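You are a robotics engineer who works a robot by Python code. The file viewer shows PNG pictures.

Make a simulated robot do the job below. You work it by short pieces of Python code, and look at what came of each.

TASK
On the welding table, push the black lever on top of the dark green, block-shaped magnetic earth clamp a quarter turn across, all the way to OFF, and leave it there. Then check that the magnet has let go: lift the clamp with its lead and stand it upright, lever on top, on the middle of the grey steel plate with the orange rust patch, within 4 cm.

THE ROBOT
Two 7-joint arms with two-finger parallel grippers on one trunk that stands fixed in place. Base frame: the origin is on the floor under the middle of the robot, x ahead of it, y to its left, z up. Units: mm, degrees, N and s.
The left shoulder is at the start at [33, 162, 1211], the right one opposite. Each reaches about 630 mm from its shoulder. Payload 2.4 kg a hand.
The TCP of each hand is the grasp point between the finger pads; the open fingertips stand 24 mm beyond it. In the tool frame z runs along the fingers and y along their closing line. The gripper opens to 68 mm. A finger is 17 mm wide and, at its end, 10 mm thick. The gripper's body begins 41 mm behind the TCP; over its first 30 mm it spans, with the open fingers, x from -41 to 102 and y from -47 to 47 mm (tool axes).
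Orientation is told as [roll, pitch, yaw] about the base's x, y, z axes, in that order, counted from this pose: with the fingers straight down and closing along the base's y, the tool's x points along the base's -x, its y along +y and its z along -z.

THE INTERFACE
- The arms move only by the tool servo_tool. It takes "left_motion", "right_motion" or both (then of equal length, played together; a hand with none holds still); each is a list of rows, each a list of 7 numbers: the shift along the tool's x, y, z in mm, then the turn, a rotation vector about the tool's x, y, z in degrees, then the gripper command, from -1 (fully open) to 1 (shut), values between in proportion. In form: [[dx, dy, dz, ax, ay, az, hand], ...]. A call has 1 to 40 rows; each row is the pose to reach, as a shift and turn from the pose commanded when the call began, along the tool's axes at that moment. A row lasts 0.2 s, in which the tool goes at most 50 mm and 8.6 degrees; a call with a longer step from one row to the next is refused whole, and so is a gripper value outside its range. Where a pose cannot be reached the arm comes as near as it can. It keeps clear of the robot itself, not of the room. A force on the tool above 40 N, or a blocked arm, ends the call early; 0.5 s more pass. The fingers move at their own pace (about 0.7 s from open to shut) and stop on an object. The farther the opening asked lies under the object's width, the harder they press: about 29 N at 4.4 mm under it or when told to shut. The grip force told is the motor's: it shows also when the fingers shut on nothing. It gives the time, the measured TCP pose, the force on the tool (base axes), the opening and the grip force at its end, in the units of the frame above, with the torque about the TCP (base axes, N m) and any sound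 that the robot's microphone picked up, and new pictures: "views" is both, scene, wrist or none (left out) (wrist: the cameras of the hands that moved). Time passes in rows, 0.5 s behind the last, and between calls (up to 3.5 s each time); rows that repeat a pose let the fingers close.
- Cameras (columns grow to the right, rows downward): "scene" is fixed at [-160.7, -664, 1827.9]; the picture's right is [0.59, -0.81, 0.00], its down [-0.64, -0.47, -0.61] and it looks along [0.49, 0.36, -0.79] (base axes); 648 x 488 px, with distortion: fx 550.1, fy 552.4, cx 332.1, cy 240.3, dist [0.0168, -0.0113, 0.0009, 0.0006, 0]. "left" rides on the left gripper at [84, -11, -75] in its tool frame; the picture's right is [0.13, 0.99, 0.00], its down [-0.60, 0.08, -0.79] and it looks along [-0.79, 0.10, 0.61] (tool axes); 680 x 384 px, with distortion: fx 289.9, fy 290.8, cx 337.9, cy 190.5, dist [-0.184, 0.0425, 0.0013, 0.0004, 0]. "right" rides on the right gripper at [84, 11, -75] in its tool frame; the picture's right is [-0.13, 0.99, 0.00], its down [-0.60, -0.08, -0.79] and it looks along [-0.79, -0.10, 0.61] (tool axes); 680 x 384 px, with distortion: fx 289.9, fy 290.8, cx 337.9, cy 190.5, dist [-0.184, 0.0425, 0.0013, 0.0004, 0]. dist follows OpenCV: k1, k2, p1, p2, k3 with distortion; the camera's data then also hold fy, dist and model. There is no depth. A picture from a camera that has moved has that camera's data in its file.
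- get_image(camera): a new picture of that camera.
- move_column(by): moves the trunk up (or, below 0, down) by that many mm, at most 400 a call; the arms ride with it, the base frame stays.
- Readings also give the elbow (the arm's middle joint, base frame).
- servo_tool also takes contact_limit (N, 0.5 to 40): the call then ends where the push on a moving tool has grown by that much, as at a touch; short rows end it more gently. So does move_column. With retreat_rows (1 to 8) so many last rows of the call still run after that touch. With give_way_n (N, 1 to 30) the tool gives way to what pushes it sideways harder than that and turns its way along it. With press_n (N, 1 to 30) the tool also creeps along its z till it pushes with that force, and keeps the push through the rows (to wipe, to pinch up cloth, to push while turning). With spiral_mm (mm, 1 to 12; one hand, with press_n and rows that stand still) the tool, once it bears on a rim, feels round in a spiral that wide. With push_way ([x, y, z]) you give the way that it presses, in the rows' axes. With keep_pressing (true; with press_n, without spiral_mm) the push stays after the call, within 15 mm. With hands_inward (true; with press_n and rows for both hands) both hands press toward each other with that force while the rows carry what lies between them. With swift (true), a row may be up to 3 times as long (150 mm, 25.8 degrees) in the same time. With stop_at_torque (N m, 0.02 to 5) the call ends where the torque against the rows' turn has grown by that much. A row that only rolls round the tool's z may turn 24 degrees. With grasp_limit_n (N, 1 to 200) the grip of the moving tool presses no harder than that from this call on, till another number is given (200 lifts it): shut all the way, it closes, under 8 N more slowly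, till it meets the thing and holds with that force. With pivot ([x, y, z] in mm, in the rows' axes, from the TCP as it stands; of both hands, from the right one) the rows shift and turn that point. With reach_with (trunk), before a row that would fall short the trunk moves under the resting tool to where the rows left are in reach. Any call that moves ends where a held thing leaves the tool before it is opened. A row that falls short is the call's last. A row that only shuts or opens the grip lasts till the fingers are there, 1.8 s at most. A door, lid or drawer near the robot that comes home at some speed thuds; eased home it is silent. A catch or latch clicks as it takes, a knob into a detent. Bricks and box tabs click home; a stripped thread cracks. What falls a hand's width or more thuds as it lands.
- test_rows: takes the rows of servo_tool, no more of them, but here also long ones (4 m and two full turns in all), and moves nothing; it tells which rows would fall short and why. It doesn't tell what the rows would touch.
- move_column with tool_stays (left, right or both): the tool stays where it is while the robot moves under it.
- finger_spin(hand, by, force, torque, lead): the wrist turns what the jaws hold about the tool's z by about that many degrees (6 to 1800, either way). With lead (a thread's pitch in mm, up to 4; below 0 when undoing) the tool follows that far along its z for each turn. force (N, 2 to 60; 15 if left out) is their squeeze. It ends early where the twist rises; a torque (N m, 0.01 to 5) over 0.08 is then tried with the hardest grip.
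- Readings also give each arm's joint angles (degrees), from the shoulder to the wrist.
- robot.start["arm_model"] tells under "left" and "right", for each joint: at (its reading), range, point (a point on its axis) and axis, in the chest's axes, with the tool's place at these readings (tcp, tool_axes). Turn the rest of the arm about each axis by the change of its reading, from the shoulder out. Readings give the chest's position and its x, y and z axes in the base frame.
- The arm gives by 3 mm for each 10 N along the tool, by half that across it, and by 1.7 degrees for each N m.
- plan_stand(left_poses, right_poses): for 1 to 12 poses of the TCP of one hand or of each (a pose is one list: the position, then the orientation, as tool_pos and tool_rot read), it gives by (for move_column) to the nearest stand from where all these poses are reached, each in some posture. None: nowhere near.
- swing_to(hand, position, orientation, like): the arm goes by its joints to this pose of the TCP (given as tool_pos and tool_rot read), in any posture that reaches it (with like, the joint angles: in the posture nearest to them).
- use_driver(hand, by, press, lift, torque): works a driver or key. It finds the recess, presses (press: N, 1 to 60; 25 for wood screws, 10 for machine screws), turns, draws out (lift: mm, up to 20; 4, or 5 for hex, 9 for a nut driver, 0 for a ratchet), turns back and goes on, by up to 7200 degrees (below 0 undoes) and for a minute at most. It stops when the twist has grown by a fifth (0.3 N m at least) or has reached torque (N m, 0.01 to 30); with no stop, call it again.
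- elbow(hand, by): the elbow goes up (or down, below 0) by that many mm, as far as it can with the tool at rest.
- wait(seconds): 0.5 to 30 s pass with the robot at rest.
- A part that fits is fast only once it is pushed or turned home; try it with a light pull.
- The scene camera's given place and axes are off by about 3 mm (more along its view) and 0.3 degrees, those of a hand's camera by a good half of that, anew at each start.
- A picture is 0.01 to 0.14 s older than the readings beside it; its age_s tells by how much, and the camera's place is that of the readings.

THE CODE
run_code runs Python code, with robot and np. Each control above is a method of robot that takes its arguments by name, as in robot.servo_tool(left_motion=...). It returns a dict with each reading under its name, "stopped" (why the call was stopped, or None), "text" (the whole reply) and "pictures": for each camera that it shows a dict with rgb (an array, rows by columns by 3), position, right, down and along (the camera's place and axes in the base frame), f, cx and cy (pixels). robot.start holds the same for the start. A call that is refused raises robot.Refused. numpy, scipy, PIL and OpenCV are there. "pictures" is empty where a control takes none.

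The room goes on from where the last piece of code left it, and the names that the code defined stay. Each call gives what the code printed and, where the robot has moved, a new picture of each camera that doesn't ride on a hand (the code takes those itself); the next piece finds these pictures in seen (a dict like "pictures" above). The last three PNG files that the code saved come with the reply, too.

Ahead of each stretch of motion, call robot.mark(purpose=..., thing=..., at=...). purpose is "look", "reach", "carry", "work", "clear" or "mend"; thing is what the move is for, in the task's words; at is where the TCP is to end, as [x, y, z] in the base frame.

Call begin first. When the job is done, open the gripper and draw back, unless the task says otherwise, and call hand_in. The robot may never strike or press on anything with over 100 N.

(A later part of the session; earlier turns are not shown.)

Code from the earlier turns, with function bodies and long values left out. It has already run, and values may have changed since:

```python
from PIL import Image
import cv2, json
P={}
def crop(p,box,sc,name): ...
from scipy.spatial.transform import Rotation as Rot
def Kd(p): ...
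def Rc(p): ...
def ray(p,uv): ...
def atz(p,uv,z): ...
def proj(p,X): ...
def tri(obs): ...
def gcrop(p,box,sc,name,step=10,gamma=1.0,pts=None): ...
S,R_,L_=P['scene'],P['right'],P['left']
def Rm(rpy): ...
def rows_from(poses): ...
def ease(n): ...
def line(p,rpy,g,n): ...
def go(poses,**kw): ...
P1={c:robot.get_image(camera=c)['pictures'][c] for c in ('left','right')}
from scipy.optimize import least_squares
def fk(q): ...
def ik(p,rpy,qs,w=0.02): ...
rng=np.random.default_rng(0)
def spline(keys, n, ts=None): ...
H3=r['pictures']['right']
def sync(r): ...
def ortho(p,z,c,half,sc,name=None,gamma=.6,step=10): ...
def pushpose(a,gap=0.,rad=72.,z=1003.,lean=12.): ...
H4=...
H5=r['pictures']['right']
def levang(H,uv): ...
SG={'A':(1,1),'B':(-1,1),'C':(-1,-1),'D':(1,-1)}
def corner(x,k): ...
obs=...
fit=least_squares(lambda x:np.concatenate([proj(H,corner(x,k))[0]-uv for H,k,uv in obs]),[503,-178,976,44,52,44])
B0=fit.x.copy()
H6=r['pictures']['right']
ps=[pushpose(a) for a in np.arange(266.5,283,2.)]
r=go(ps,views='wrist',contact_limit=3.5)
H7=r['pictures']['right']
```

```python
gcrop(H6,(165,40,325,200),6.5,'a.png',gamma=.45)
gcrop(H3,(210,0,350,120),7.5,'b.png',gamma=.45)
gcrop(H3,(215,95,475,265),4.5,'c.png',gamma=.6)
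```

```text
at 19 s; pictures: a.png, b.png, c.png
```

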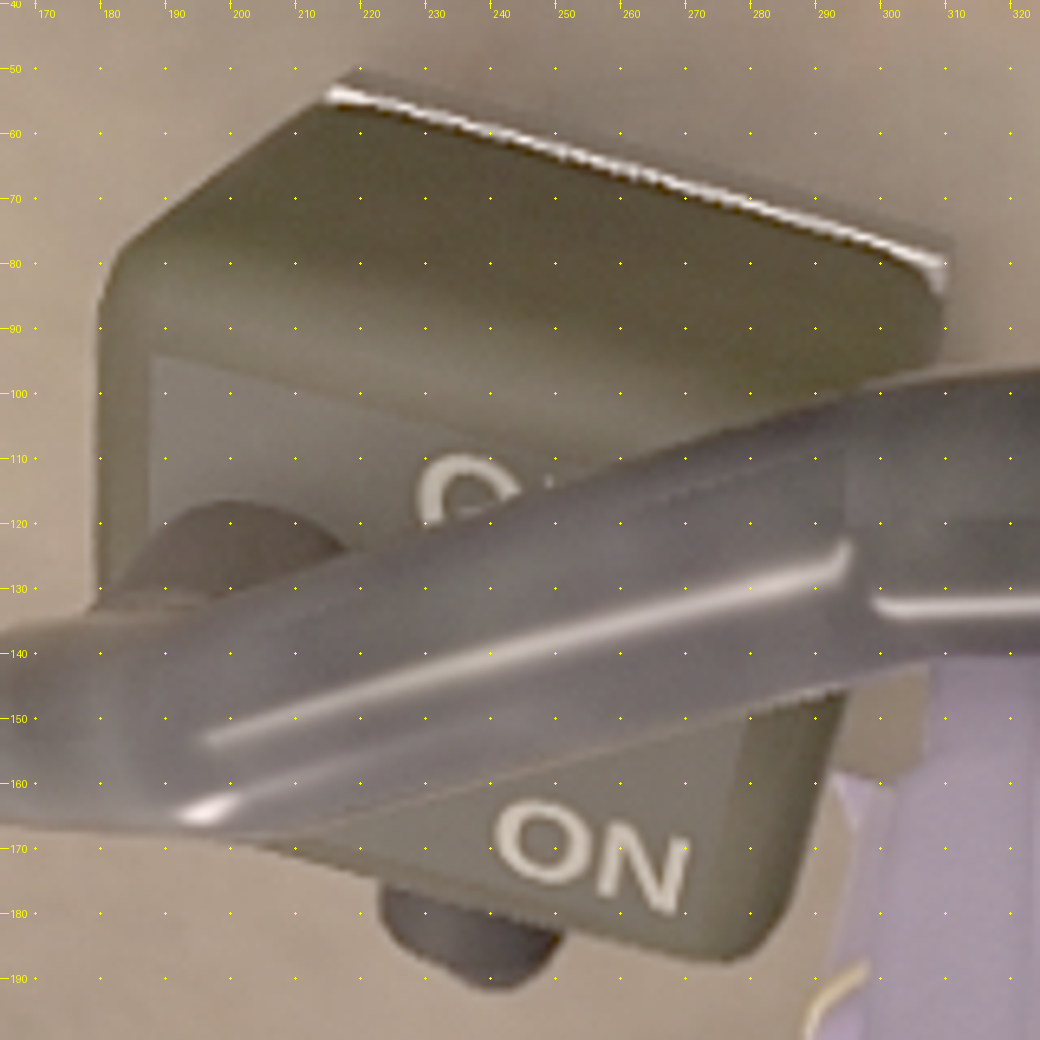

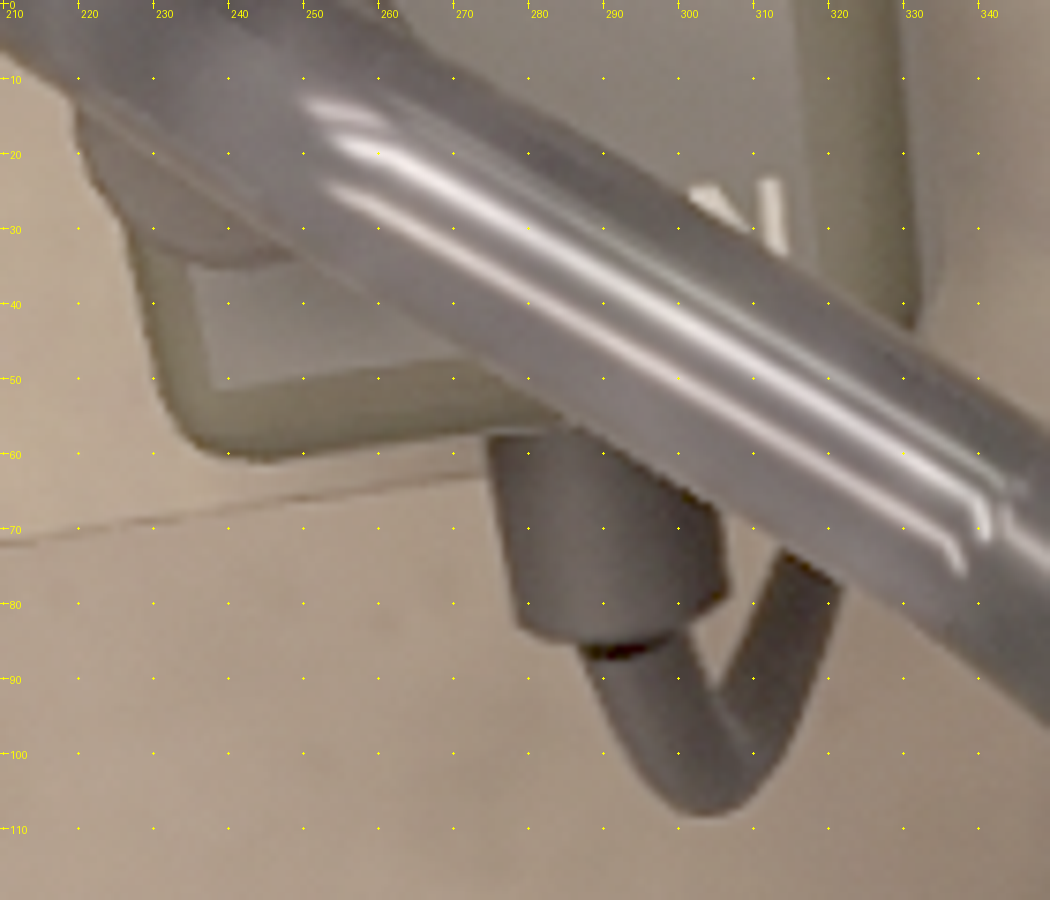

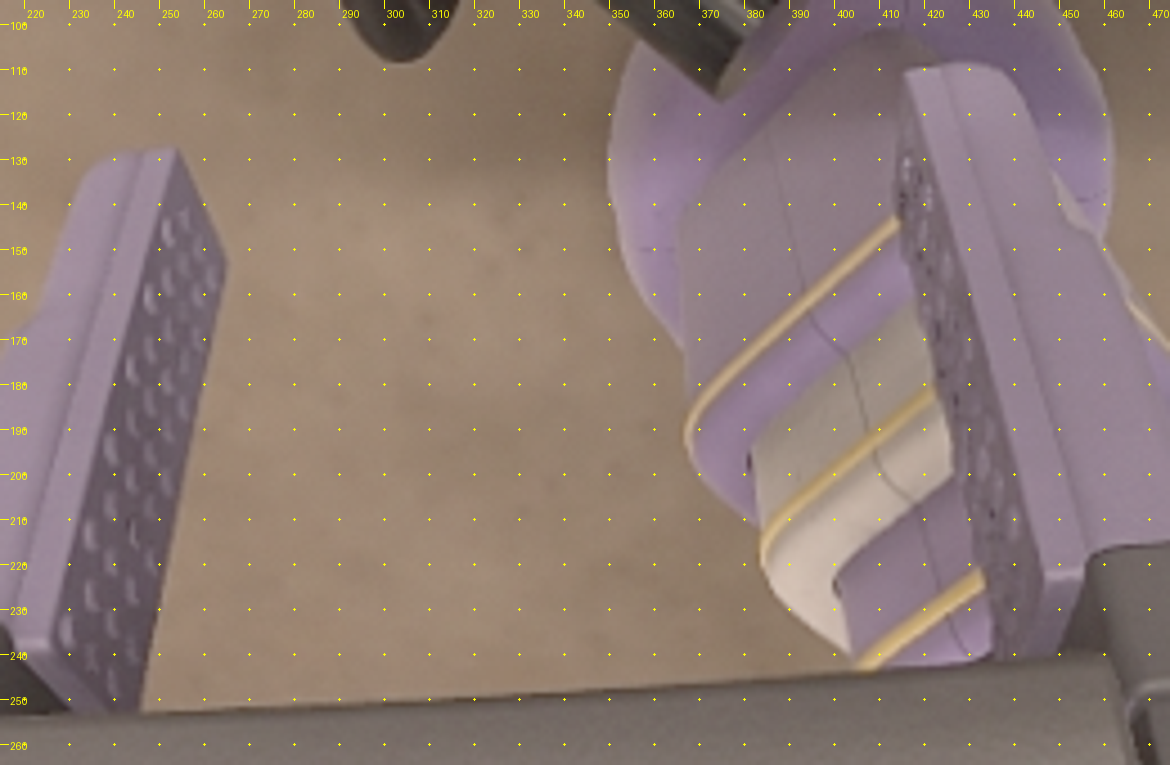

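```python
np.set_printoptions(precision=2,suppress=True)
# nominal mount (tool frame) from the first picture
Rt0=Rm(robot.start['right_tool_rot']);
Cm_R=Rt0.T@Rc(P['right']);Cm_t=Rt0.T@(P['right']['position']-np.array(robot.start['right_tool_pos']));print(Cm_t)
for H,(pp,rr) in zip((H3,H4,H5,H6,H7),[([435.0,-160.4,1064.1],[-0.3,17.6,136.9]),([439.0,-151.4,1015.5],[0.3,12.2,114.5]),([461.0,-214.2,1015.7],[-0.1,11.9,143.4]),([489.5,-235.6,1015.1],[0.1,12.1,160.7]),([511.6,-240.0,1015.5],[0.1,11.9,172.2])]):
    print(Rm(rr).T@(H['position']-pp),Rot.from_matrix(Cm_R.T@Rm(rr).T@Rc(H)).as_rotvec(degrees=True))
def adj(H,m):
    Rr=Rc(H);G=dict(H);G['position']=H['position']+Rr@m[:3];R2=Rr@cv2.Rodrigues(np.radians(m[3:6]))[0]
    G['right'],G['down'],G['along']=R2.T;return G
HT=dict(H3);HT['position']=Cm_t;HT['right'],HT['down'],HT['along']=Cm_R.T
def sil(H,uv,b,We,Wn,rad,hgt=54):
    o,v=ray(H,uv);a=np.radians(b[3]);M=np.array([[np.cos(a),np.sin(a),0],[np.sin(a),-np.cos(a),0],[0,0,1]])
    X=(o+np.arange(60,300,.25)[:,None]*v-np.array([b[0],b[1],b[2]-hgt/2]))@M.T
    q=np.abs(X)-(np.array([We,Wn,hgt])/2-rad)
    return (np.linalg.norm(np.maximum(q,0),axis=1)+np.minimum(q.max(1),0)-rad).min()
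Hs=[H3,H4,H5,H6]
cobs=[(2,'A',(171.2,73.7)),(2,'B',(273.3,69.3)),(2,'C',(281.5,149.3)),(1,'A',(146.5,27.8)),(1,'D',(206,102.3)),(0,'D',(238,51.6)),(3,'A',(187.8,93.8))]
fobs={'N':[(0,(312.1,23.3)),(1,(271.3,31)),(3,(269.4,168.4))],'O':[(1,(195.3,4.5)),(2,(223.5,83)),(3,(236.7,117))]}
sobs=[(3,uv) for uv in [(179.5,100),(179.5,125),(190,72),(205,61),(293,150),(288,170),(215,172.5),(260,184.7),(309.6,90)]]+[(2,uv) for uv in [(168.5,90),(173.3,106),(180,49.5),(190,43.3),(220,154.5)]]+[(0,uv) for uv in [(226.5,32),(230,48),(260,59)]]+[(1,uv) for uv in [(150,7.7),(192,96),(228,101)]]
def res(x):
    b=x[:6];m=x[6:12];We,Wn,rad=x[12:15];zr,xw,zt=x[15:18];F=x[18:22].reshape(2,2);pv=x[22:].reshape(-1,6)
    G=[adj(H,m+pv[i]) for i,H in enumerate(Hs)];T=adj(HT,m)
    o=[(proj(G[i],corner(b,k))[0]-uv)/.5 for i,k,uv in cobs]
    for j,k in enumerate(fobs): o+=[(proj(G[i],[*F[j],b[2]])[0]-uv)/.6 for i,uv in fobs[k]]
    o+=[(proj(T,X)[0]-uv)/.6 for X,uv in [((xw,-34,zt),(254,127.3)),((-xw,-34,zt),(265.3,153)),((xw,34,zt),(415.3,110.5)),((xw,-34,zr),(225,238)),((xw,34,zr),(447,222.5))]]
    o+=[[sil(G[i],uv,b,We,Wn,rad)/.4 for i,uv in sobs]]
    o+=[m/np.array([1.7]*3+[.18]*3),[(xw-8.5)/.7,(zt-24)/.7],(pv/np.array([.25]*3+[.1]*3)).ravel()]
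    return np.concatenate(o)
fit=least_squares(res,np.r_[B0,np.zeros(6),64,55,6,-20,8.5,24,480,-185,514,-190,np.zeros(24)],diff_step=None)
X=fit.x;sd=np.sqrt(np.diag(np.linalg.inv(fit.jac.T@fit.jac)))
print(X[:22]);print(sd[:22]);print(fit.fun);MO=X[6:12].copy()
```

```text
[ 82.3  10.7 -74.8]
[ 86.01  10.07 -74.85] [ 0.02  0.2  -0.11]
[ 84.54  10.31 -73.34] [-0.25  0.13 -0.07]
[ 84.98  11.97 -73.99] [-0.14  0.01  0.15]
[ 84.    10.26 -75.14] [-0.14  0.09 -0.1 ]
[ 85.68   9.42 -74.41] [-0.08 -0.01  0.01]
[ 504.4  -177.77  969.45   44.97   52.55   44.11    1.05   -2.18    1.71
   -0.08    0.12    0.17   67.21   58.54    6.92  -29.59    7.89   23.3
  480.33 -186.12  515.26 -189.52]
[0.32 0.42 0.96 0.25 0.35 0.28 0.32 0.62 0.55 0.15 0.15 0.11 0.55 0.57
 0.79 0.7  0.21 0.63 0.35 0.42 0.35 0.41]
[-0.76  0.04 -0.47  0.43  0.51 -0.66  0.21 -0.19 -1.   -0.07  0.94  0.52
  0.63 -0.87  0.17  0.95  0.13 -0.56 -0.44 -0.61  0.29 -0.02 -0.49 -0.1
  0.22  0.04  0.14  0.13  0.32  0.13  0.41 -0.85  0.25 -0.37 -0.56  0.54
 -0.34 -0.56  0.67  0.3  -0.19  0.58 -0.39  0.06 -0.49 -0.29 -0.24  0.64
  1.09  0.58  0.03  0.05  0.15 -1.39 -0.1  -1.33  0.62 -1.28  1.01 -0.43
  0.67  0.92 -0.87 -1.    0.82  0.81  0.74 -1.42  1.19  0.35 -0.33 -0.51
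 -0.84  0.71 -0.79  0.17 -1.01  0.42 -0.02 -0.4  -0.8  -0.78  0.29 -0.62
  0.06  0.47  0.23  0.56]
at 19 s; pictures: none, as the robot has not moved
```

```python
Cm_t=np.array([84,11,-75.]);HT['position']=Cm_t
def fixcam(H,pp,rr):
    G=dict(H);Ra=Rot.from_matrix([Rm(rr)@Cm_R,Rc(H)]).mean().as_matrix()
    G['right'],G['down'],G['along']=Ra.T;G['position']=np.array(pp)+Ra@Cm_R.T@Cm_t;return G
TP=[([435.0,-160.4,1064.1],[-0.3,17.6,136.9]),([439.0,-151.4,1015.5],[0.3,12.2,114.5]),([461.0,-214.2,1015.7],[-0.1,11.9,143.4]),([489.5,-235.6,1015.1],[0.1,12.1,160.7]),([511.6,-240.0,1015.5],[0.1,11.9,172.2])]
Cm_R=Rot.from_matrix([Rm(t[1]).T@Rc(H) for H,t in zip((H3,H4,H5,H6,H7),TP)]+[Rt0.T@Rc(P['right'])]).mean().as_matrix();HT['right'],HT['down'],HT['along']=Cm_R.T
G3,G4,G5,G6,G7=[fixcam(H,*t) for H,t in zip((H3,H4,H5,H6,H7),TP)]
print(pushpose(237)[:2],pushpose(264.5)[:2],pushpose(282.5)[:2])
Hs=[G3,G4,G5,G6]
fit=least_squares(res,X)
X=fit.x;sd=np.sqrt(np.diag(np.linalg.inv(fit.jac.T@fit.jac)))
print(X[:22]);print(sd[:22]);print(fit.cost);MO=X[6:12].copy()
g6=adj(G6,MO);g5=adj(G5,MO);g3=adj(G3,MO);g4=adj(G4,MO)
print('base corner',tri([(g6,(311.5,76.3)),(g5,(301,32.3))]),atz(g6,(218.5,50),915),atz(g6,(311.5,76.3),915))
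print('tip',tri([(g4,(402.5,109.5)),(g3,(384,103.5))]))
gcrop(P1['right'],(320,0,460,140),7,'a.png',gamma=.5)
gcrop(P1['left'],(0,0,300,250),3.5,'b.png',gamma=.6,step=20)
```

```text
(array([ 459.74, -214.92, 1014.74]), array([  0. ,  12. , 142.8])) (array([ 487.84, -234.56, 1014.74]), array([  0. ,  12. , 160.4])) (array([ 510.  , -239.57, 1014.74]), array([  0.  ,  12.  , 171.92]))
[ 503.33 -176.17  968.7    44.97   52.52   44.36    1.01   -1.71    3.2
    0.01    0.02    0.19   67.72   59.2     7.65  -29.2     8.     23.76
  478.98 -184.56  514.2  -188.07]
[0.32 0.42 0.96 0.25 0.35 0.28 0.32 0.62 0.55 0.15 0.15 0.11 0.58 0.58
 0.81 0.7  0.21 0.63 0.35 0.42 0.35 0.41]
15.491572453212743
base corner (array([ 500.18, -218.69,  909.82]), [0.874869193630211, 0.8748691936301999]) [ 545.78 -176.4   915.  ] [ 501.43 -220.9   915.  ]
tip (array([ 426.36, -184.23, 1017.43]), [0.03304382816213124, 0.03304382816205377])
at 19 s; pictures: a.png, b.png
```

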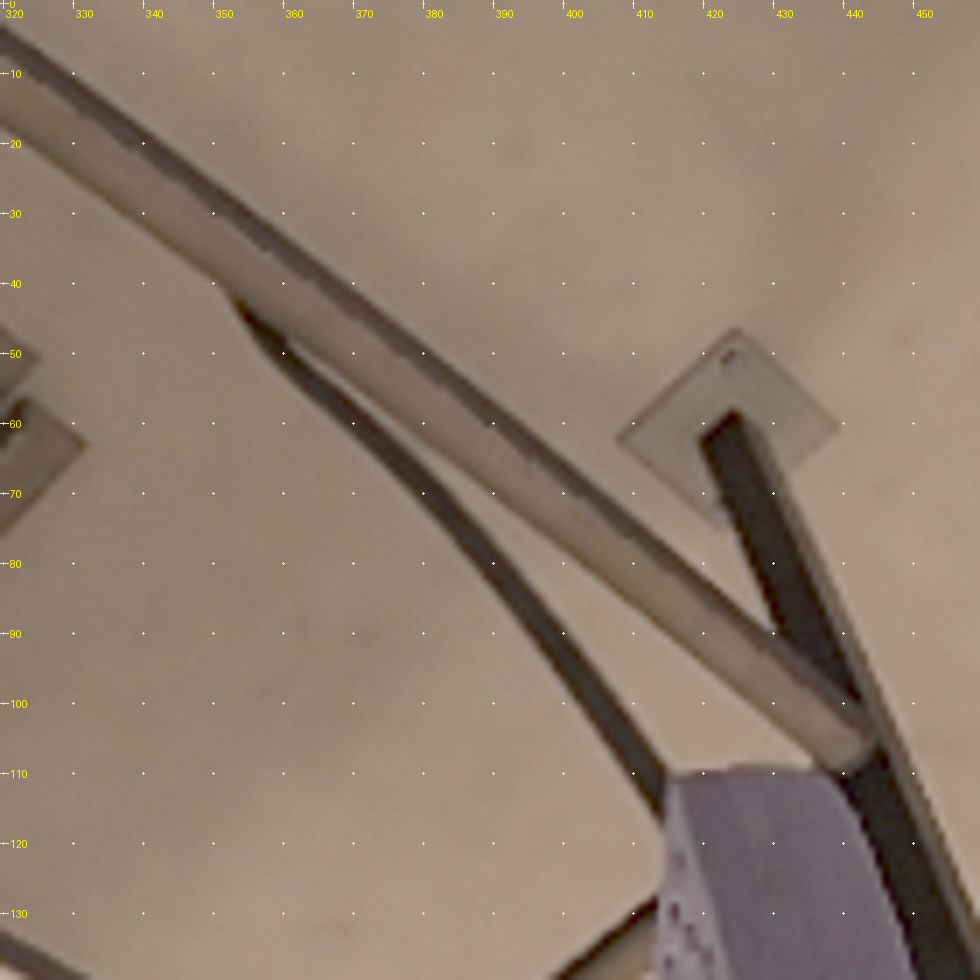

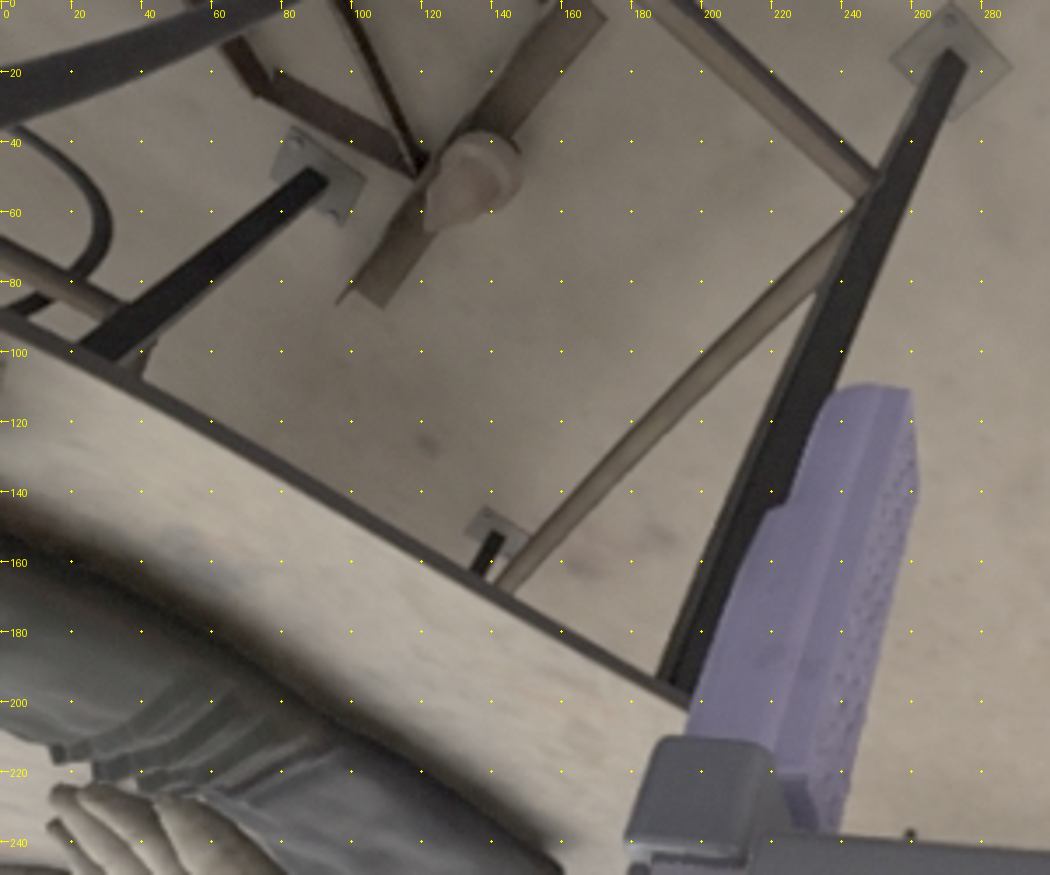

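```python
b=X[:6].copy();a=np.radians(b[3]);ev=np.array([np.cos(a),np.sin(a),0]);nv=np.array([ev[1],-ev[0],0]);c0=np.array([b[0],b[1],0])
def loc(p): d=np.array(p)-c0;return np.array([d@ev,d@nv,d[2]])
# lug: cylinder along n; silhouette rays
def cyl(x,obs):
    o=[]
    for H,uv in obs:
        p,v=ray(H,uv);w=np.cross(v,nv);w/=np.linalg.norm(w);o.append(abs((c0+x[0]*ev+[0,0,x[1]]-p)@w)-x[2])
    return o
lob=[(g3,(274.7,60)),(g3,(278.3,82)),(g3,(305,69)),(g3,(306.3,77)),(g4,(263.5,99)),(g4,(272,111)),(g5,(239,156)),(g5,(241,164))]
f=least_squares(cyl,[0,945,10],args=(lob,));print(f.x,f.fun)
f=least_squares(cyl,[0,945,10],args=(lob+[(L_,(27,54))],));print(f.x,f.fun)
print('lug end',loc(atz(g3,(278.5,83),f.x[1])),loc(atz(g3,(306.5,78.5),f.x[1])))
print('lead bend',loc(tri([(g3,(303,102)),(S,(299,199))])[0]),tri([(g3,(303,102)),(S,(299,199))])[1])
# lever profile in its vertical plane (ON)
tip=np.array([426.4,-184.2,1017.4]);
for hb in (15,17):
  h=c0+hb*ev;u=(tip-h)*[1,1,0];u/=np.linalg.norm(u);w=np.array([-u[1],u[0],0]);print(h,np.degrees(np.arctan2(u[1],u[0]))%360)
  for uv in [(402.5,109.5),(324,83),(250,72),(185,62),(150,54),(128,50)]:
    o,v=ray(g4,uv);p=o+v*((h-o)@w)/(v@w);print('  ',(p-h)@u,p[2])
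# lead trace: scene rays against right-camera curve
cur=np.array([(421,107),(412,96),(400,80),(388,64),(378,53),(368,44),(358,36),(351,29)],float)
cur=np.array([np.interp(np.linspace(0,7,80),np.arange(8),cur[:,k]) for k in (0,1)]).T
for uv in [(298.5,208),(301,220),(307,240),(313.5,260),(321.5,280),(329.5,300)]:
    best=min((tri([(S,uv),(R_,c)]) for c in cur),key=lambda t:t[1][0]);print(uv,loc(best[0]),best[1][0])
print('lead end',[loc(tri([(R_,(351,29)),(P1['right'],(352.5,42))])[0])])
for j4 in (2,10,20,30,40,50):
    q=np.array([104,34,-88,j4,86,-88,-100.]);pts=fk(q)[2];print(j4,np.linalg.norm(pts[5]-pts[1]))
```

```text
[ -0.28 942.43  10.39] [-0.1   0.12 -0.07  0.07  0.11  0.11 -0.07 -0.18]
[  0.58 939.29  10.72] [-0.46 -0.23 -0.08  0.07  0.28  0.28  0.06 -0.06  0.14]
lug end [ 11.43 -52.15 939.29] [-10.36 -50.95 939.29]
lead bend [ -2.89 -72.31 928.3 ] [0.15929163234547428, 0.15929163234555402]
[ 513.94 -165.57    0.  ] 192.01151229290335
   89.53509577670947 1017.3685679432159
   63.53042851965409 1000.6259167814543
   34.558495028759985 993.837262098662
   2.4669088576597504 983.0367017432985
   -22.487028971470064 970.0392306765261
   -40.48577016916466 961.8165532714174
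[ 515.36 -164.16    0.  ] 192.6951594486052
   91.21952077150404 1017.3694460854612
   65.18139333327727 999.7663311884813
   35.65148948902406 991.8798476325992
   2.2828307275803925 979.5930241839138
   -24.15656495911968 965.0871881473358
   -43.500883234945704 955.6762732979291
(298.5, 208) [-71.42 -88.85 933.24] 31.085254236174073
(301, 220) [-47.61 -78.65 881.67] 19.023081875025365
(307, 240) [-22.72 -61.8  804.41] 0.5455815030274318
(313.5, 260) [-32.67 -49.38 736.82] 0.4116888107493845
(321.5, 280) [-35.49 -31.77 647.65] 0.6238222521035237
(329.5, 300) [-38.77 -11.54 552.16] 0.1483307434353076
lead end [array([-92.89,  33.03, 369.92])]
2 460.8835779027037
10 462.85532479299593
20 462.153564832575
30 457.9397927107744
40 450.24624355242094
50 439.1317962965649
at 19 s; pictures: none, as the robot has not moved
```

```python
chest={'p':np.array(r['chest position']),'A':np.array(r['chest axes']).T}
qn=np.array(r['right_joint angles']);print(fk(qn)[0])
np.set_printoptions(precision=1,suppress=True)
for p,rpy in [([455,-228,988],[0,70,226]),([503,-178,964],[0,70,226]),([503,-178,1020],[0,70,226]),([400,-400,1020],[0,70,195]),([282,-622,974],[0,70,160])]:
    print(p,rpy);out=[]
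    for i in range(24):
        qs=np.array([rng.uniform(30,150),rng.uniform(0,90),rng.uniform(-140,0),70,rng.uniform(-160,160),rng.uniform(-80,80),rng.uniform(-170,170)])
        q,e=ik(np.array(p),rpy,qs)
        if e<1: out.append(q)
    for q in sorted(out,key=lambda q:(q[5]>0,q[0]))[::2]: print('  ',q,fk(q)[2][3])
```

```text
[ 506.96 -239.25 1018.33]
[455, -228, 988] [0, 70, 226]
   [  45.3    3.5   41.1   92.1   49.2 -106.2  119.5] [ 212.  -193.8  945.3]
   [ 67.4  73.1 -71.1  92.1 144.7 -29.5 110.2] [ 131.2 -383.8 1079.1]
   [ 70.3  73.4 -74.8  92.1 146.8 -28.9 108.6] [ 131.8 -384.1 1082.3]
   [ 119.3   68.2 -138.6   92.1 -163.   -26.3   70.4] [ 149.1 -377.8 1139.9]
   [ 124.    65.9 -146.    92.1 -154.3  -27.5   63.8] [ 153.4 -374.4 1149.4]
   [ 38.9  64.5 -30.6  92.1 -61.7  40.2 -53.4] [ 127.  -372.3 1032. ]
   [ 61.6  72.4 -63.7  92.1 -39.8  30.7 -66.7] [ 130.2 -383.  1072.4]
   [ 70.5  73.4 -75.1  92.1 -32.9  28.9 -71.6] [ 131.9 -384.1 1082.5]
   [ 84.2  73.8 -92.3  92.1 -22.1  27.  -79.6] [ 135.  -384.5 1096.6]
   [ 109.4   71.3 -124.5   92.1    2.6   25.5  -98.6] [ 143.2 -381.7 1124.4]
   [ 120.9   67.5 -141.    92.1   19.7   26.6 -111.7] [ 150.4 -376.9 1142.7]
   [ 124.    65.9 -146.    92.1   25.8   27.5 -116.3] [ 153.4 -374.4 1149.4]
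[503, -178, 964] [0, 70, 226]
   [ 40.8  37.  -15.9  81.   88.3 -53.8 132.6] [ 178.2 -300.5  970.6]
   [ 67.   56.9 -69.5  81.  132.6 -26.9 117.4] [ 182.3 -349.1 1051.3]
   [  99.5   55.4 -119.3   81.  -163.   -21.5   70.9] [ 200.2 -346.2 1113.1]
   [ 45.4  45.2 -30.1  80.9 -80.5  44.2 -48.3] [ 176.3 -322.7  993.6]
   [ 51.1  50.4 -42.3  80.9 -70.9  37.6 -50.9] [ 177.  -335.2 1013. ]
   [ 64.3  56.2 -65.2  80.9 -51.4  28.3 -60.2] [ 181.3 -347.8 1045.7]
   [ 71.3  57.6 -76.   80.9 -40.7  25.2 -66.9] [ 184.1 -350.4 1059.6]
   [ 78.7  58.2 -87.3  80.9 -27.9  22.8 -75.7] [ 187.5 -351.5 1073.6]
   [ 85.3  58.  -97.2  81.  -15.3  21.4 -84.9] [ 190.8 -351.3 1085.6]
   [ 101.9   54.6 -123.4   81.    23.1   22.1 -113.6] [ 202.3 -344.4 1118.3]
   [ 104.7   53.4 -128.2   81.    30.3   23.1 -118.7] [ 204.9 -341.9 1124.7]
   [ 113.5   47.4 -145.3   81.    53.6   29.  -133.8] [ 216.4 -328.1 1148.3]
[503, -178, 1020] [0, 70, 226]
   [ 45.7  32.3  -6.5  85.3  78.5 -66.3 141.5] [ 196.1 -287.4  976.4]
   [ 52.7  48.2 -30.8  85.3  96.5 -48.4 142.5] [ 184.5 -331.5 1016.6]
   [ 91.2  60.7 -92.6  85.3 143.6 -24.5 119.7] [ 184.4 -358.  1103.5]
   [ 123.9   50.2 -144.8   85.3 -141.7  -25.    64. ] [ 200.3 -336.4 1174.7]
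   [ 53.2  48.7 -31.8  85.2 -82.7  47.7 -37.7] [ 184.2 -332.7 1018.5]
   [ 58.3  53.  -42.1  85.2 -75.7  42.  -39.2] [ 182.5 -342.7 1035.4]
   [ 68.9  57.9 -59.8  85.2 -63.6  34.3 -43.9] [ 181.7 -352.7 1061.5]
   [ 80.3  60.2 -77.   85.2 -50.5  28.5 -51.1] [ 182.6 -357.1 1084.1]
   [ 95.2  60.5 -98.6  85.2 -30.   23.4 -64.9] [ 185.4 -357.6 1110.8]
   [ 112.6   56.9 -124.7   85.2    5.8   21.1  -91.9] [ 191.7 -350.8 1144.8]
   [ 117.6   54.7 -133.    85.2   19.2   22.  -102.2] [ 194.7 -346.2 1156.6]
   [ 124.4   49.7 -146.    85.3   40.3   25.4 -117.4] [ 201.  -335.2 1176.5]
[400, -400, 1020] [0, 70, 195]
   [ -6.1  61.4  33.3  95.9  95.7 -47.4 146.7] [  45.7 -379.  1011.6]
   [ 16.1  42.1  38.8  95.9  75.4 -72.5 144.5] [  95.5 -334.7  955.8]
   [ 64.4  99.4 -73.   95.9 163.  -18.3 105.1] [  36.7 -402.2 1129.9]
   [ 91.8  99.  -95.8  95.9 146.9 -20.3 118.1] [  33.3 -402.4 1114. ]
   [  11.6  109.4  -36.8   95.9   42.8   22.4 -123.2] [  59.4 -392.9 1182.4]
   [ 33.6 102.8 -49.4  95.9  11.2  17.9 -98.2] [  44.5 -399.8 1153.4]
   [ 54.7 100.1 -65.2  95.9  -9.7  17.9 -80.9] [  38.5 -401.8 1136.2]
   [ 68.1  99.3 -76.   95.9 -19.3  18.5 -73. ] [  36.2 -402.3 1127.7]
   [ 90.9  99.  -95.1  95.9 -32.5  20.2 -62.4] [  33.4 -402.4 1114.5]
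   [ 105.6   99.5 -107.2   95.9  -40.2   21.7  -56.5] [  32.1 -402.2 1105.7]
   [ 133.7  102.4 -129.    95.9  -55.2   26.5  -46. ] [  30.7 -400.1 1083.5]
   [ 146.1  105.1 -137.1   95.9  -62.9   30.2  -41.3] [  31.2 -397.7 1068.8]
[282, -622, 974] [0, 70, 160]
   [   7.2  104.1  -64.5   59.8 -107.7  -39.2   52.8] [  55.5 -399.8 1151.6]
   [ 15.8  49.2  68.8  59.9  62.8 -66.1 123.3] [  78.8 -359.1  981.8]
   [  26.7  102.4  -74.8   59.9 -118.9  -34.5   56.1] [  41.9 -401.1 1143.4]
   [ 29.9  46.2  76.6  59.9  47.2 -74.8 116.8] [ 111.2 -352.5  984.2]
   [  46.   101.7  -86.1   59.8 -130.2  -30.9   60.9] [  31.6 -401.6 1134.6]
   [  65.7  101.9  -98.1   59.8 -143.   -27.9   67.3] [  22.6 -401.5 1124.6]
   [ 134.3  111.2 -127.    59.9  138.7  -28.7  113.9] [   2.8 -392.7 1061.7]
   [-37.9  66.6  52.5  59.8 -52.3  31.6 -60.9] [   4.5 -389.9 1049.9]
   [  56.7  101.7  -92.7   59.8   43.2   29.2 -116. ] [  26.5 -401.6 1129.4]
   [  72.6  102.1 -102.2   59.8   32.1   27.  -110. ] [  19.7 -401.3 1120.7]
   [  78.   102.4 -105.3   59.8   27.6   26.4 -107.4] [  17.5 -401.1 1117.4]
   [ 153.7  117.2 -126.6   59.8  -68.4   37.5  -54.9] [  10.6 -384.5 1030.8]
at 19 s; pictures: none, as the robot has not moved
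```

```python
g7=adj(G7,MO)
# block now: from H7 label corner, N mark and base edge
Nloc=loc([*X[18:20],X[2]])
def r7(y):
    bb=np.r_[y[0],y[1],X[2],y[2],X[4],X[5]];a=np.radians(y[2]);e=np.array([np.cos(a),np.sin(a),0]);n=np.array([e[1],-e[0],0])
    return np.r_[proj(g7,corner(bb,'A'))[0]-(201.3,107.2),proj(g7,bb[:3]+Nloc[0]*e+Nloc[1]*n)[0]-(266.8,186.3),[1.5*sil(g7,uv,bb,*X[12:15]) for uv in [(190,110),(182.3,145),(300,155.5),(285,184),(225,186),(255,199)]]]
f=least_squares(r7,[505,-176,46]);print(f.x,f.fun);B7=f.x
a=np.radians(B7[2]);ev=np.array([np.cos(a),np.sin(a),0]);nv=np.array([ev[1],-ev[0],0]);c0=np.array([B7[0],B7[1],0])
def W(e,n,z): return c0+e*ev+n*nv+[0,0,z]
def boxpts(x,y,z,s=8):
    return np.array(np.meshgrid(*[np.linspace(a,b,max(2,int((b-a)/s)+1)) for a,b in (x,y,z)])).reshape(3,-1).T
def handpts(w):
    return np.vstack([boxpts((-8.5,8.5),(w/2,w/2+12),(-41,24),4),boxpts((-8.5,8.5),(-w/2-12,-w/2),(-41,24),4),boxpts((-41,102),(-47,47),(-71,-41)),boxpts((-50,110),(-55,55),(-110,-71),12),boxpts((-50,50),(-50,50),(-200,-110),15)])
rr_=np.linspace(-22,90,30);lev=np.c_[14-.545*rr_,.839*rr_,np.interp(rr_,[-22,0,35,63.5,90],[985,989,995,1001,1017])]
def clear(p,Rr,w):
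    Q=p+handpts(w)@Rr.T;L=np.c_[(Q-c0)@ev,(Q-c0)@nv,Q[:,2]]
    def bd(c,h): q=np.abs(L-c)-h;return (np.linalg.norm(np.maximum(q,0),axis=1)+np.minimum(q.max(1),0)).min()
    return np.array([np.linalg.norm(L[:,None]-lev[None],axis=2).min()-8.5,bd([0,0,942],[34,29.5,29]),bd([150,130,940],[175,75,35]),L[:,2].min()-917])
yawg=B7[2]+180;rg=[0,70,yawg];dz=Rm(rg)[:,2];pg=W(-3,0,965);pre=pg-72*dz;print(pg,pre)
qpre,e=ik(pre,rg,np.array([95,72,-107,95,-12,26,-88.]));print(qpre,e,clear(pre,Rm(rg),68),clear(pg,Rm(rg),68))
for ret,rr in [([470,-255,1025],[0,20,172]),([455,-255,1020],[0,25,172]),([445,-260,1015],[0,30,175])]:
    q1,e=ik(np.array(ret),rr,qn);print(ret,q1,e)
    for s in np.linspace(0,1,9):
        p,Rr,pts=fk(q1+s*(qpre-q1));print('  ',round(s,2),p,clear(p,Rr,68))
```

```text
[ 503.3 -177.    46.2] [-0.2 -0.2 -0.1 -0.2 -0.3 -0.3 -0.8 -0.3 -0.7  0.3]
[ 501.2 -179.2  965. ] [ 454.4 -228.   989.6]
[  95.8   73.4 -106.4   92.2  -12.8   26.3  -86.5] 0.00010769589226737562 [19.7 17.4 25.6 48.1] [ 5.1  4.5  9.  23.5]
[470, -255, 1025] [ 104.2   51.5  -87.6   81.1   81.7  -83.9 -142.4] 0.011921134736747644
   0.0 [ 470. -255. 1025.] [23.1 29.6 47.2 82.5]
   0.12 [ 503.7 -280.4 1028.2] [-6.9 41.3 29.7 86.3]
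   0.25 [ 528.8 -298.6 1039. ] [ 4.9 69.3 43.6 98.3]
   0.38 [ 544.2 -305.6 1052.1] [ 25.4  71.8  60.4 113.8]
   0.5 [ 549.  -300.3 1061.5] [ 31.5  72.1  69.7 115.5]
   0.62 [ 542.7 -284.8 1061.8] [ 28.8  65.2  68.3 108.8]
   0.75 [ 525.  -263.6 1049.8] [24.2 57.3 61.9 95. ]
   0.88 [ 495.4 -242.7 1024.9] [-4.  38.9 40.1 73.4]
   1.0 [ 454.4 -228.   989.6] [19.7 17.4 25.6 48.1]
[455, -255, 1020] [ 102.8   58.   -87.1   93.2   77.1  -80.4 -136.2] 0.01519508256330271
   0.0 [ 455. -255. 1020.] [35.3 29.1 56.  77.7]
   0.12 [ 488.7 -273.6 1026.2] [ 5.2 34.2 34.8 83.6]
   0.25 [ 513.9 -286.6 1038. ] [-6.2 63.3 44.9 96.3]
   0.38 [ 529.3 -290.9 1050.8] [ 16.3  70.   61.  110.5]
   0.5 [ 534.6 -285.6 1059.4] [ 26.8  69.5  72.3 110.5]
   0.62 [ 529.8 -272.4 1059.3] [ 29.3  64.9  73.  104.4]
   0.75 [ 514.8 -255.  1047.6] [24.4 58.2 62.1 93.2]
   0.88 [ 489.6 -238.5 1023.6] [-4.2 38.1 38.5 73. ]
   1.0 [ 454.4 -228.   989.6] [19.7 17.4 25.6 48.1]
[445, -260, 1015] [ 100.9   64.   -86.8  101.3   73.4  -75.2 -136. ] 0.017228670415885404
   0.0 [ 445. -260. 1015.] [46.3 32.6 63.2 73. ]
   0.12 [ 477.4 -274.1 1023.8] [16.2 32.8 41.8 81.8]
   0.25 [ 501.4 -283.2 1036.6] [ 3.7 54.9 44.7 95.7]
   0.38 [ 516.4 -284.9 1049.1] [  9.9  70.3  59.8 107.2]
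   0.5 [ 522.1 -278.8 1056.9] [ 22.7  69.2  69.9 107. ]
   0.62 [ 518.6 -266.3 1056.3] [ 29.5  65.   70.  101.3]
   0.75 [ 506.1 -250.8 1044.8] [15.9 59.9 60.  90.7]
   0.88 [ 484.6 -236.5 1022. ] [-2.3 36.5 37.5 71.7]
   1.0 [ 454.4 -228.   989.6] [19.7 17.4 25.6 48.1]
at 19 s; pictures: none, as the robot has not moved
```

```python
def minclear(ps):
    return np.min([clear(p,Rm(o),34*(1-g)) for p,o,g in ps[2:]],axis=0)
tail=[(pg,rg,-1),(pg+[0,0,55],rg,1),([400,-400,1020],[0,70,195],1),([282,-622,1000],[0,70,160],1),([282,-622,974],[0,70,160],1)]
cands={}
cands['direct']=spline([([482,-243,1014],[0,28,176],.6),(pre,rg,-1)],18)
for nm,mid in {'a':[0,62,195],'b':[0,66,185],'c':[0,72,180],'d':[0,76,185],'e':[0,80,185]}.items():
    cands[nm]=spline([([486,-243,1014],[0,28,172],.7),([455,-240,998],mid,-1),(pre,rg,-1)],22)
for nm,ps in cands.items():
    print(nm,minclear(ps),robot.test_rows(right_motion=rows_from(ps+tail))['text'])
```

```text
direct [ 4.2 15.4 21.9 48.1] right hand would fall short: row 14, 15, 16, 17, 18, 19, 20, 21, 22 (row 14: joint 7 at its end (1 is at the shoulder); short by 5.0 mm and 8.0 degrees; another posture of the arm reaches the last pose; with reach_with the robot looks for a place from which the rows are in reach)
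a [ 1.2 10.4 20.2 48.1] every row is in reach
b [ 1.6  7.1 20.5 48.1] every row is in reach
c [ 2.2  6.5 20.7 48.1] every row is in reach
d [ 2.3  8.6 20.8 46. ] every row is in reach
e [ 2.5  9.7 20.9 41.2] every row is in reach
at 19 s; pictures: scene
```

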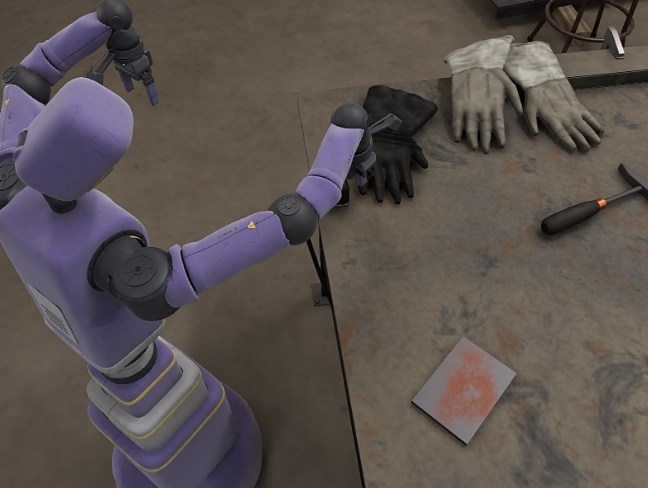

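```python
ps=spline([([482,-243,1015],[0,24,172],.7),([447,-240,998],[0,65,189],-1),(pre,rg,-1)],20,ts=[0,.17,.62,1])
cl=np.array([clear(p,Rm(o),34*(1-g)) for p,o,g in ps]);print(cl.T)
t=robot.test_rows(right_motion=rows_from(ps+tail))['text'];print(t)
if 'short' not in t and cl[5:].min()>10:
    robot.mark(purpose='reach',thing='magnetic earth clamp',at=[float(x) for x in pg])
    r=go(ps,views='wrist');H8=r['pictures']['right'];Image.fromarray(H8['rgb']).save('r.png')
    g8=adj(fixcam(H8,r['right_tool_pos'],r['right_tool_rot']),MO)
    bb=np.r_[B7[:2],X[2],B7[2],X[4:6]]
    gcrop(H8,(200,0,480,170),4,'a.png',gamma=.5,step=20,pts=proj(g8,[corner(bb,k) for k in 'ABCD']+[W(0,-52,941)]))
```

```text
[[-3.   0.3  5.1 10.5 15.8 19.7 23.6 27.7 32.3 37.3 41.9 45.1 48.  43.6
  38.4 32.6 27.4 23.3 20.7 19.7]
 [20.2 19.5 19.5 20.9 22.6 23.2 22.1 19.8 17.1 14.6 12.8 12.1 12.  12.9
  15.1 16.5 17.1 17.2 17.4 17.4]
 [18.4 19.5 22.1 26.3 31.4 36.1 41.1 46.5 53.2 60.7 65.6 62.4 57.6 52.1
  46.5 40.6 34.4 29.6 26.7 25.6]
 [72.5 72.5 72.5 72.5 72.6 72.4 71.4 69.7 67.8 65.9 64.1 59.8 56.6 54.
  51.9 50.3 49.3 48.6 48.2 48.1]]
every row is in reach
Traceback (most recent call last):
  File "code27", line 7, in <module>
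    r=go(ps,views='wrist');H8=r['pictures']['right'];Image.fromarray(H8['rgb']).save('r.png')
  File "code4", line 19, in go
    r=robot.servo_tool(right_motion=rows_from(poses),**kw)
Refused: row 9 steps farther than a row can; nothing moved
at 19 s; pictures: scene
```

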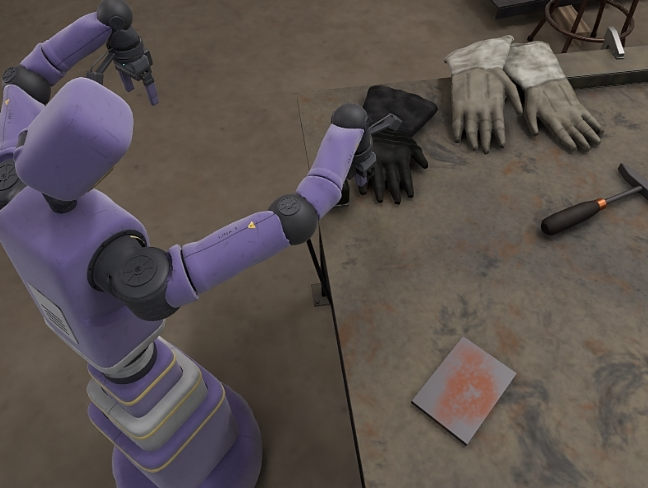

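```python
pre=pg-80*dz
ps=spline([([482,-244,1016],[0,24,172],.7),([449,-243,1005],[0,65,189],-1),(pre,rg,-1)],25,ts=[0,.17,.62,1])
cl=np.array([clear(p,Rm(o),34*(1-g)) for p,o,g in ps]);print(cl[6:].min(0))
t=robot.test_rows(right_motion=rows_from(ps+tail))['text'];print(t)
if 'short' not in t and cl[6:].min()>10:
    robot.mark(purpose='reach',thing='magnetic earth clamp',at=[float(x) for x in pg])
    r=go(ps,views='wrist',contact_limit=6);H8=r['pictures']['right'];Image.fromarray(H8['rgb']).save('r.png')
    g8=adj(fixcam(H8,r['right_tool_pos'],r['right_tool_rot']),MO)
    bb=np.r_[B7[:2],X[2],B7[2],X[4:6]]
    gcrop(H8,(200,0,480,170),4,'a.png',gamma=.5,step=20,pts=proj(g8,[corner(bb,k) for k in 'ABCD']+[W(0,-52,941)]))
    print(pre,rg)
```

```text
[18.2 17.6 33.2 50.9]
every row is in reach
clock: 26.1
right_tool_pos: [449.9, -232.9, 993.3]
right_tool_rot: [-0.2, 69.9, -133.6]
right_ft_force: [0.1, 0.1, -0.4]
right_moment: [0.01, 0.0, 0.01]
right_grip_width: 67.3
right_finger_force: 0.0
right_joint angles: [115.1, 73.7, -128.5, 94.2, -0.5, 26.9, -95.5]
right_elbow: [130.0, -387.5, 1130.2]
right joints allow a turn about the tool's z of: [280.0, -90.0]
trunk travel left (down, up): [-328.0, 521.0]
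chest position: [30.2, -0.3, 1114.0]
chest axes: [[0.9947, 0.0, -0.1029], [0.0, 1.0, 0.0004], [0.1029, -0.0004, 0.9947]]
stops so far: 1, the hardest at 51 N
[ 449.2 -233.5  992.4] [0, 70, np.float64(226.21467165716618)]
at 26 s; pictures: scene, r.png, a.png
```

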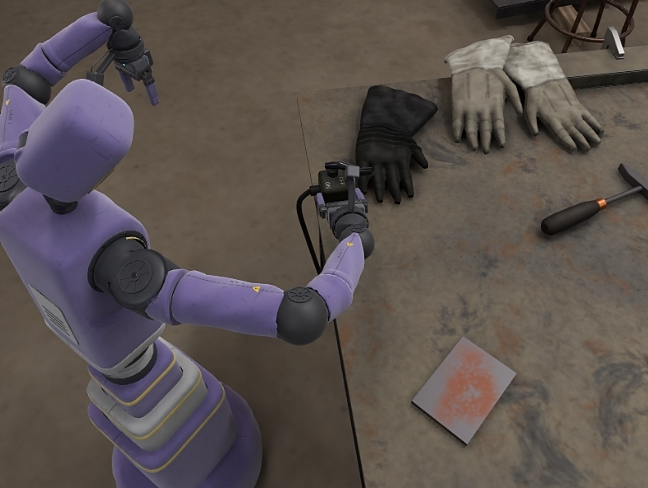

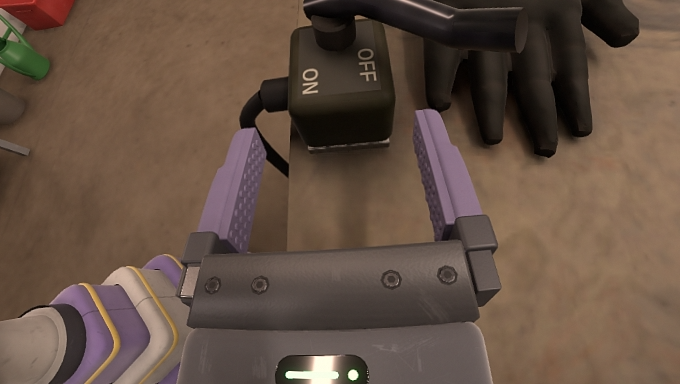

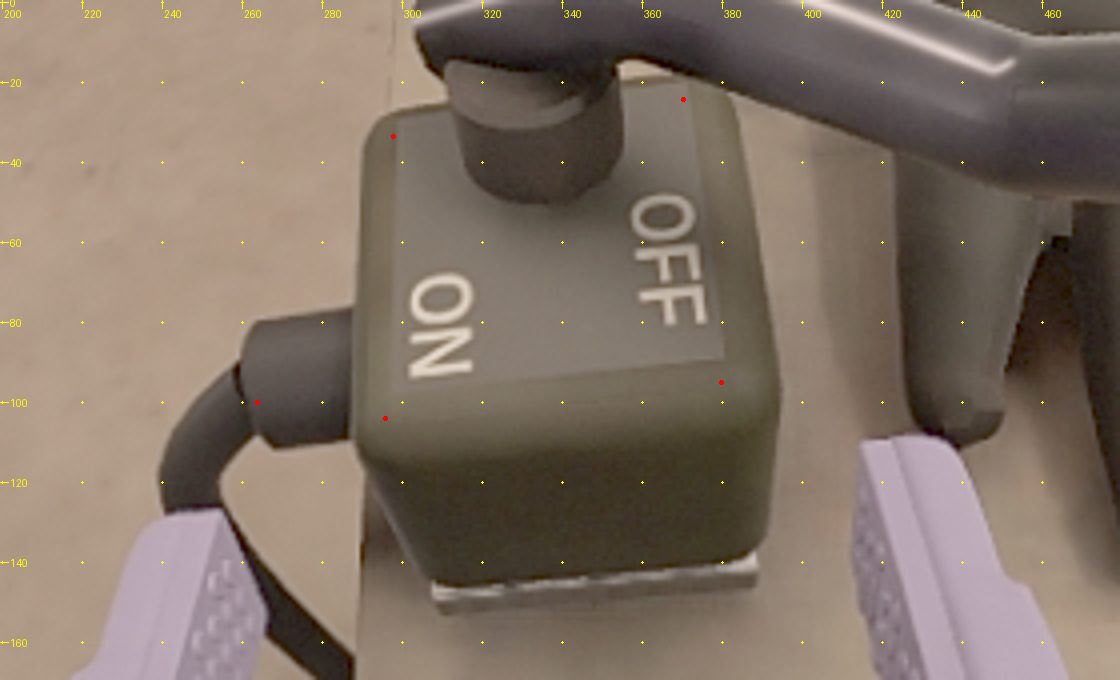

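```python
gcrop(H8,(250,10,405,160),7.5,'a.png',gamma=.45)
gcrop(H8,(400,0,560,80),6,'b.png',gamma=.5)
gcrop(seen['scene'],(290,150,380,230),11,'c.png',gamma=.5);S8=seen['scene']
```

```text
at 26 s; pictures: a.png, b.png, c.png
```

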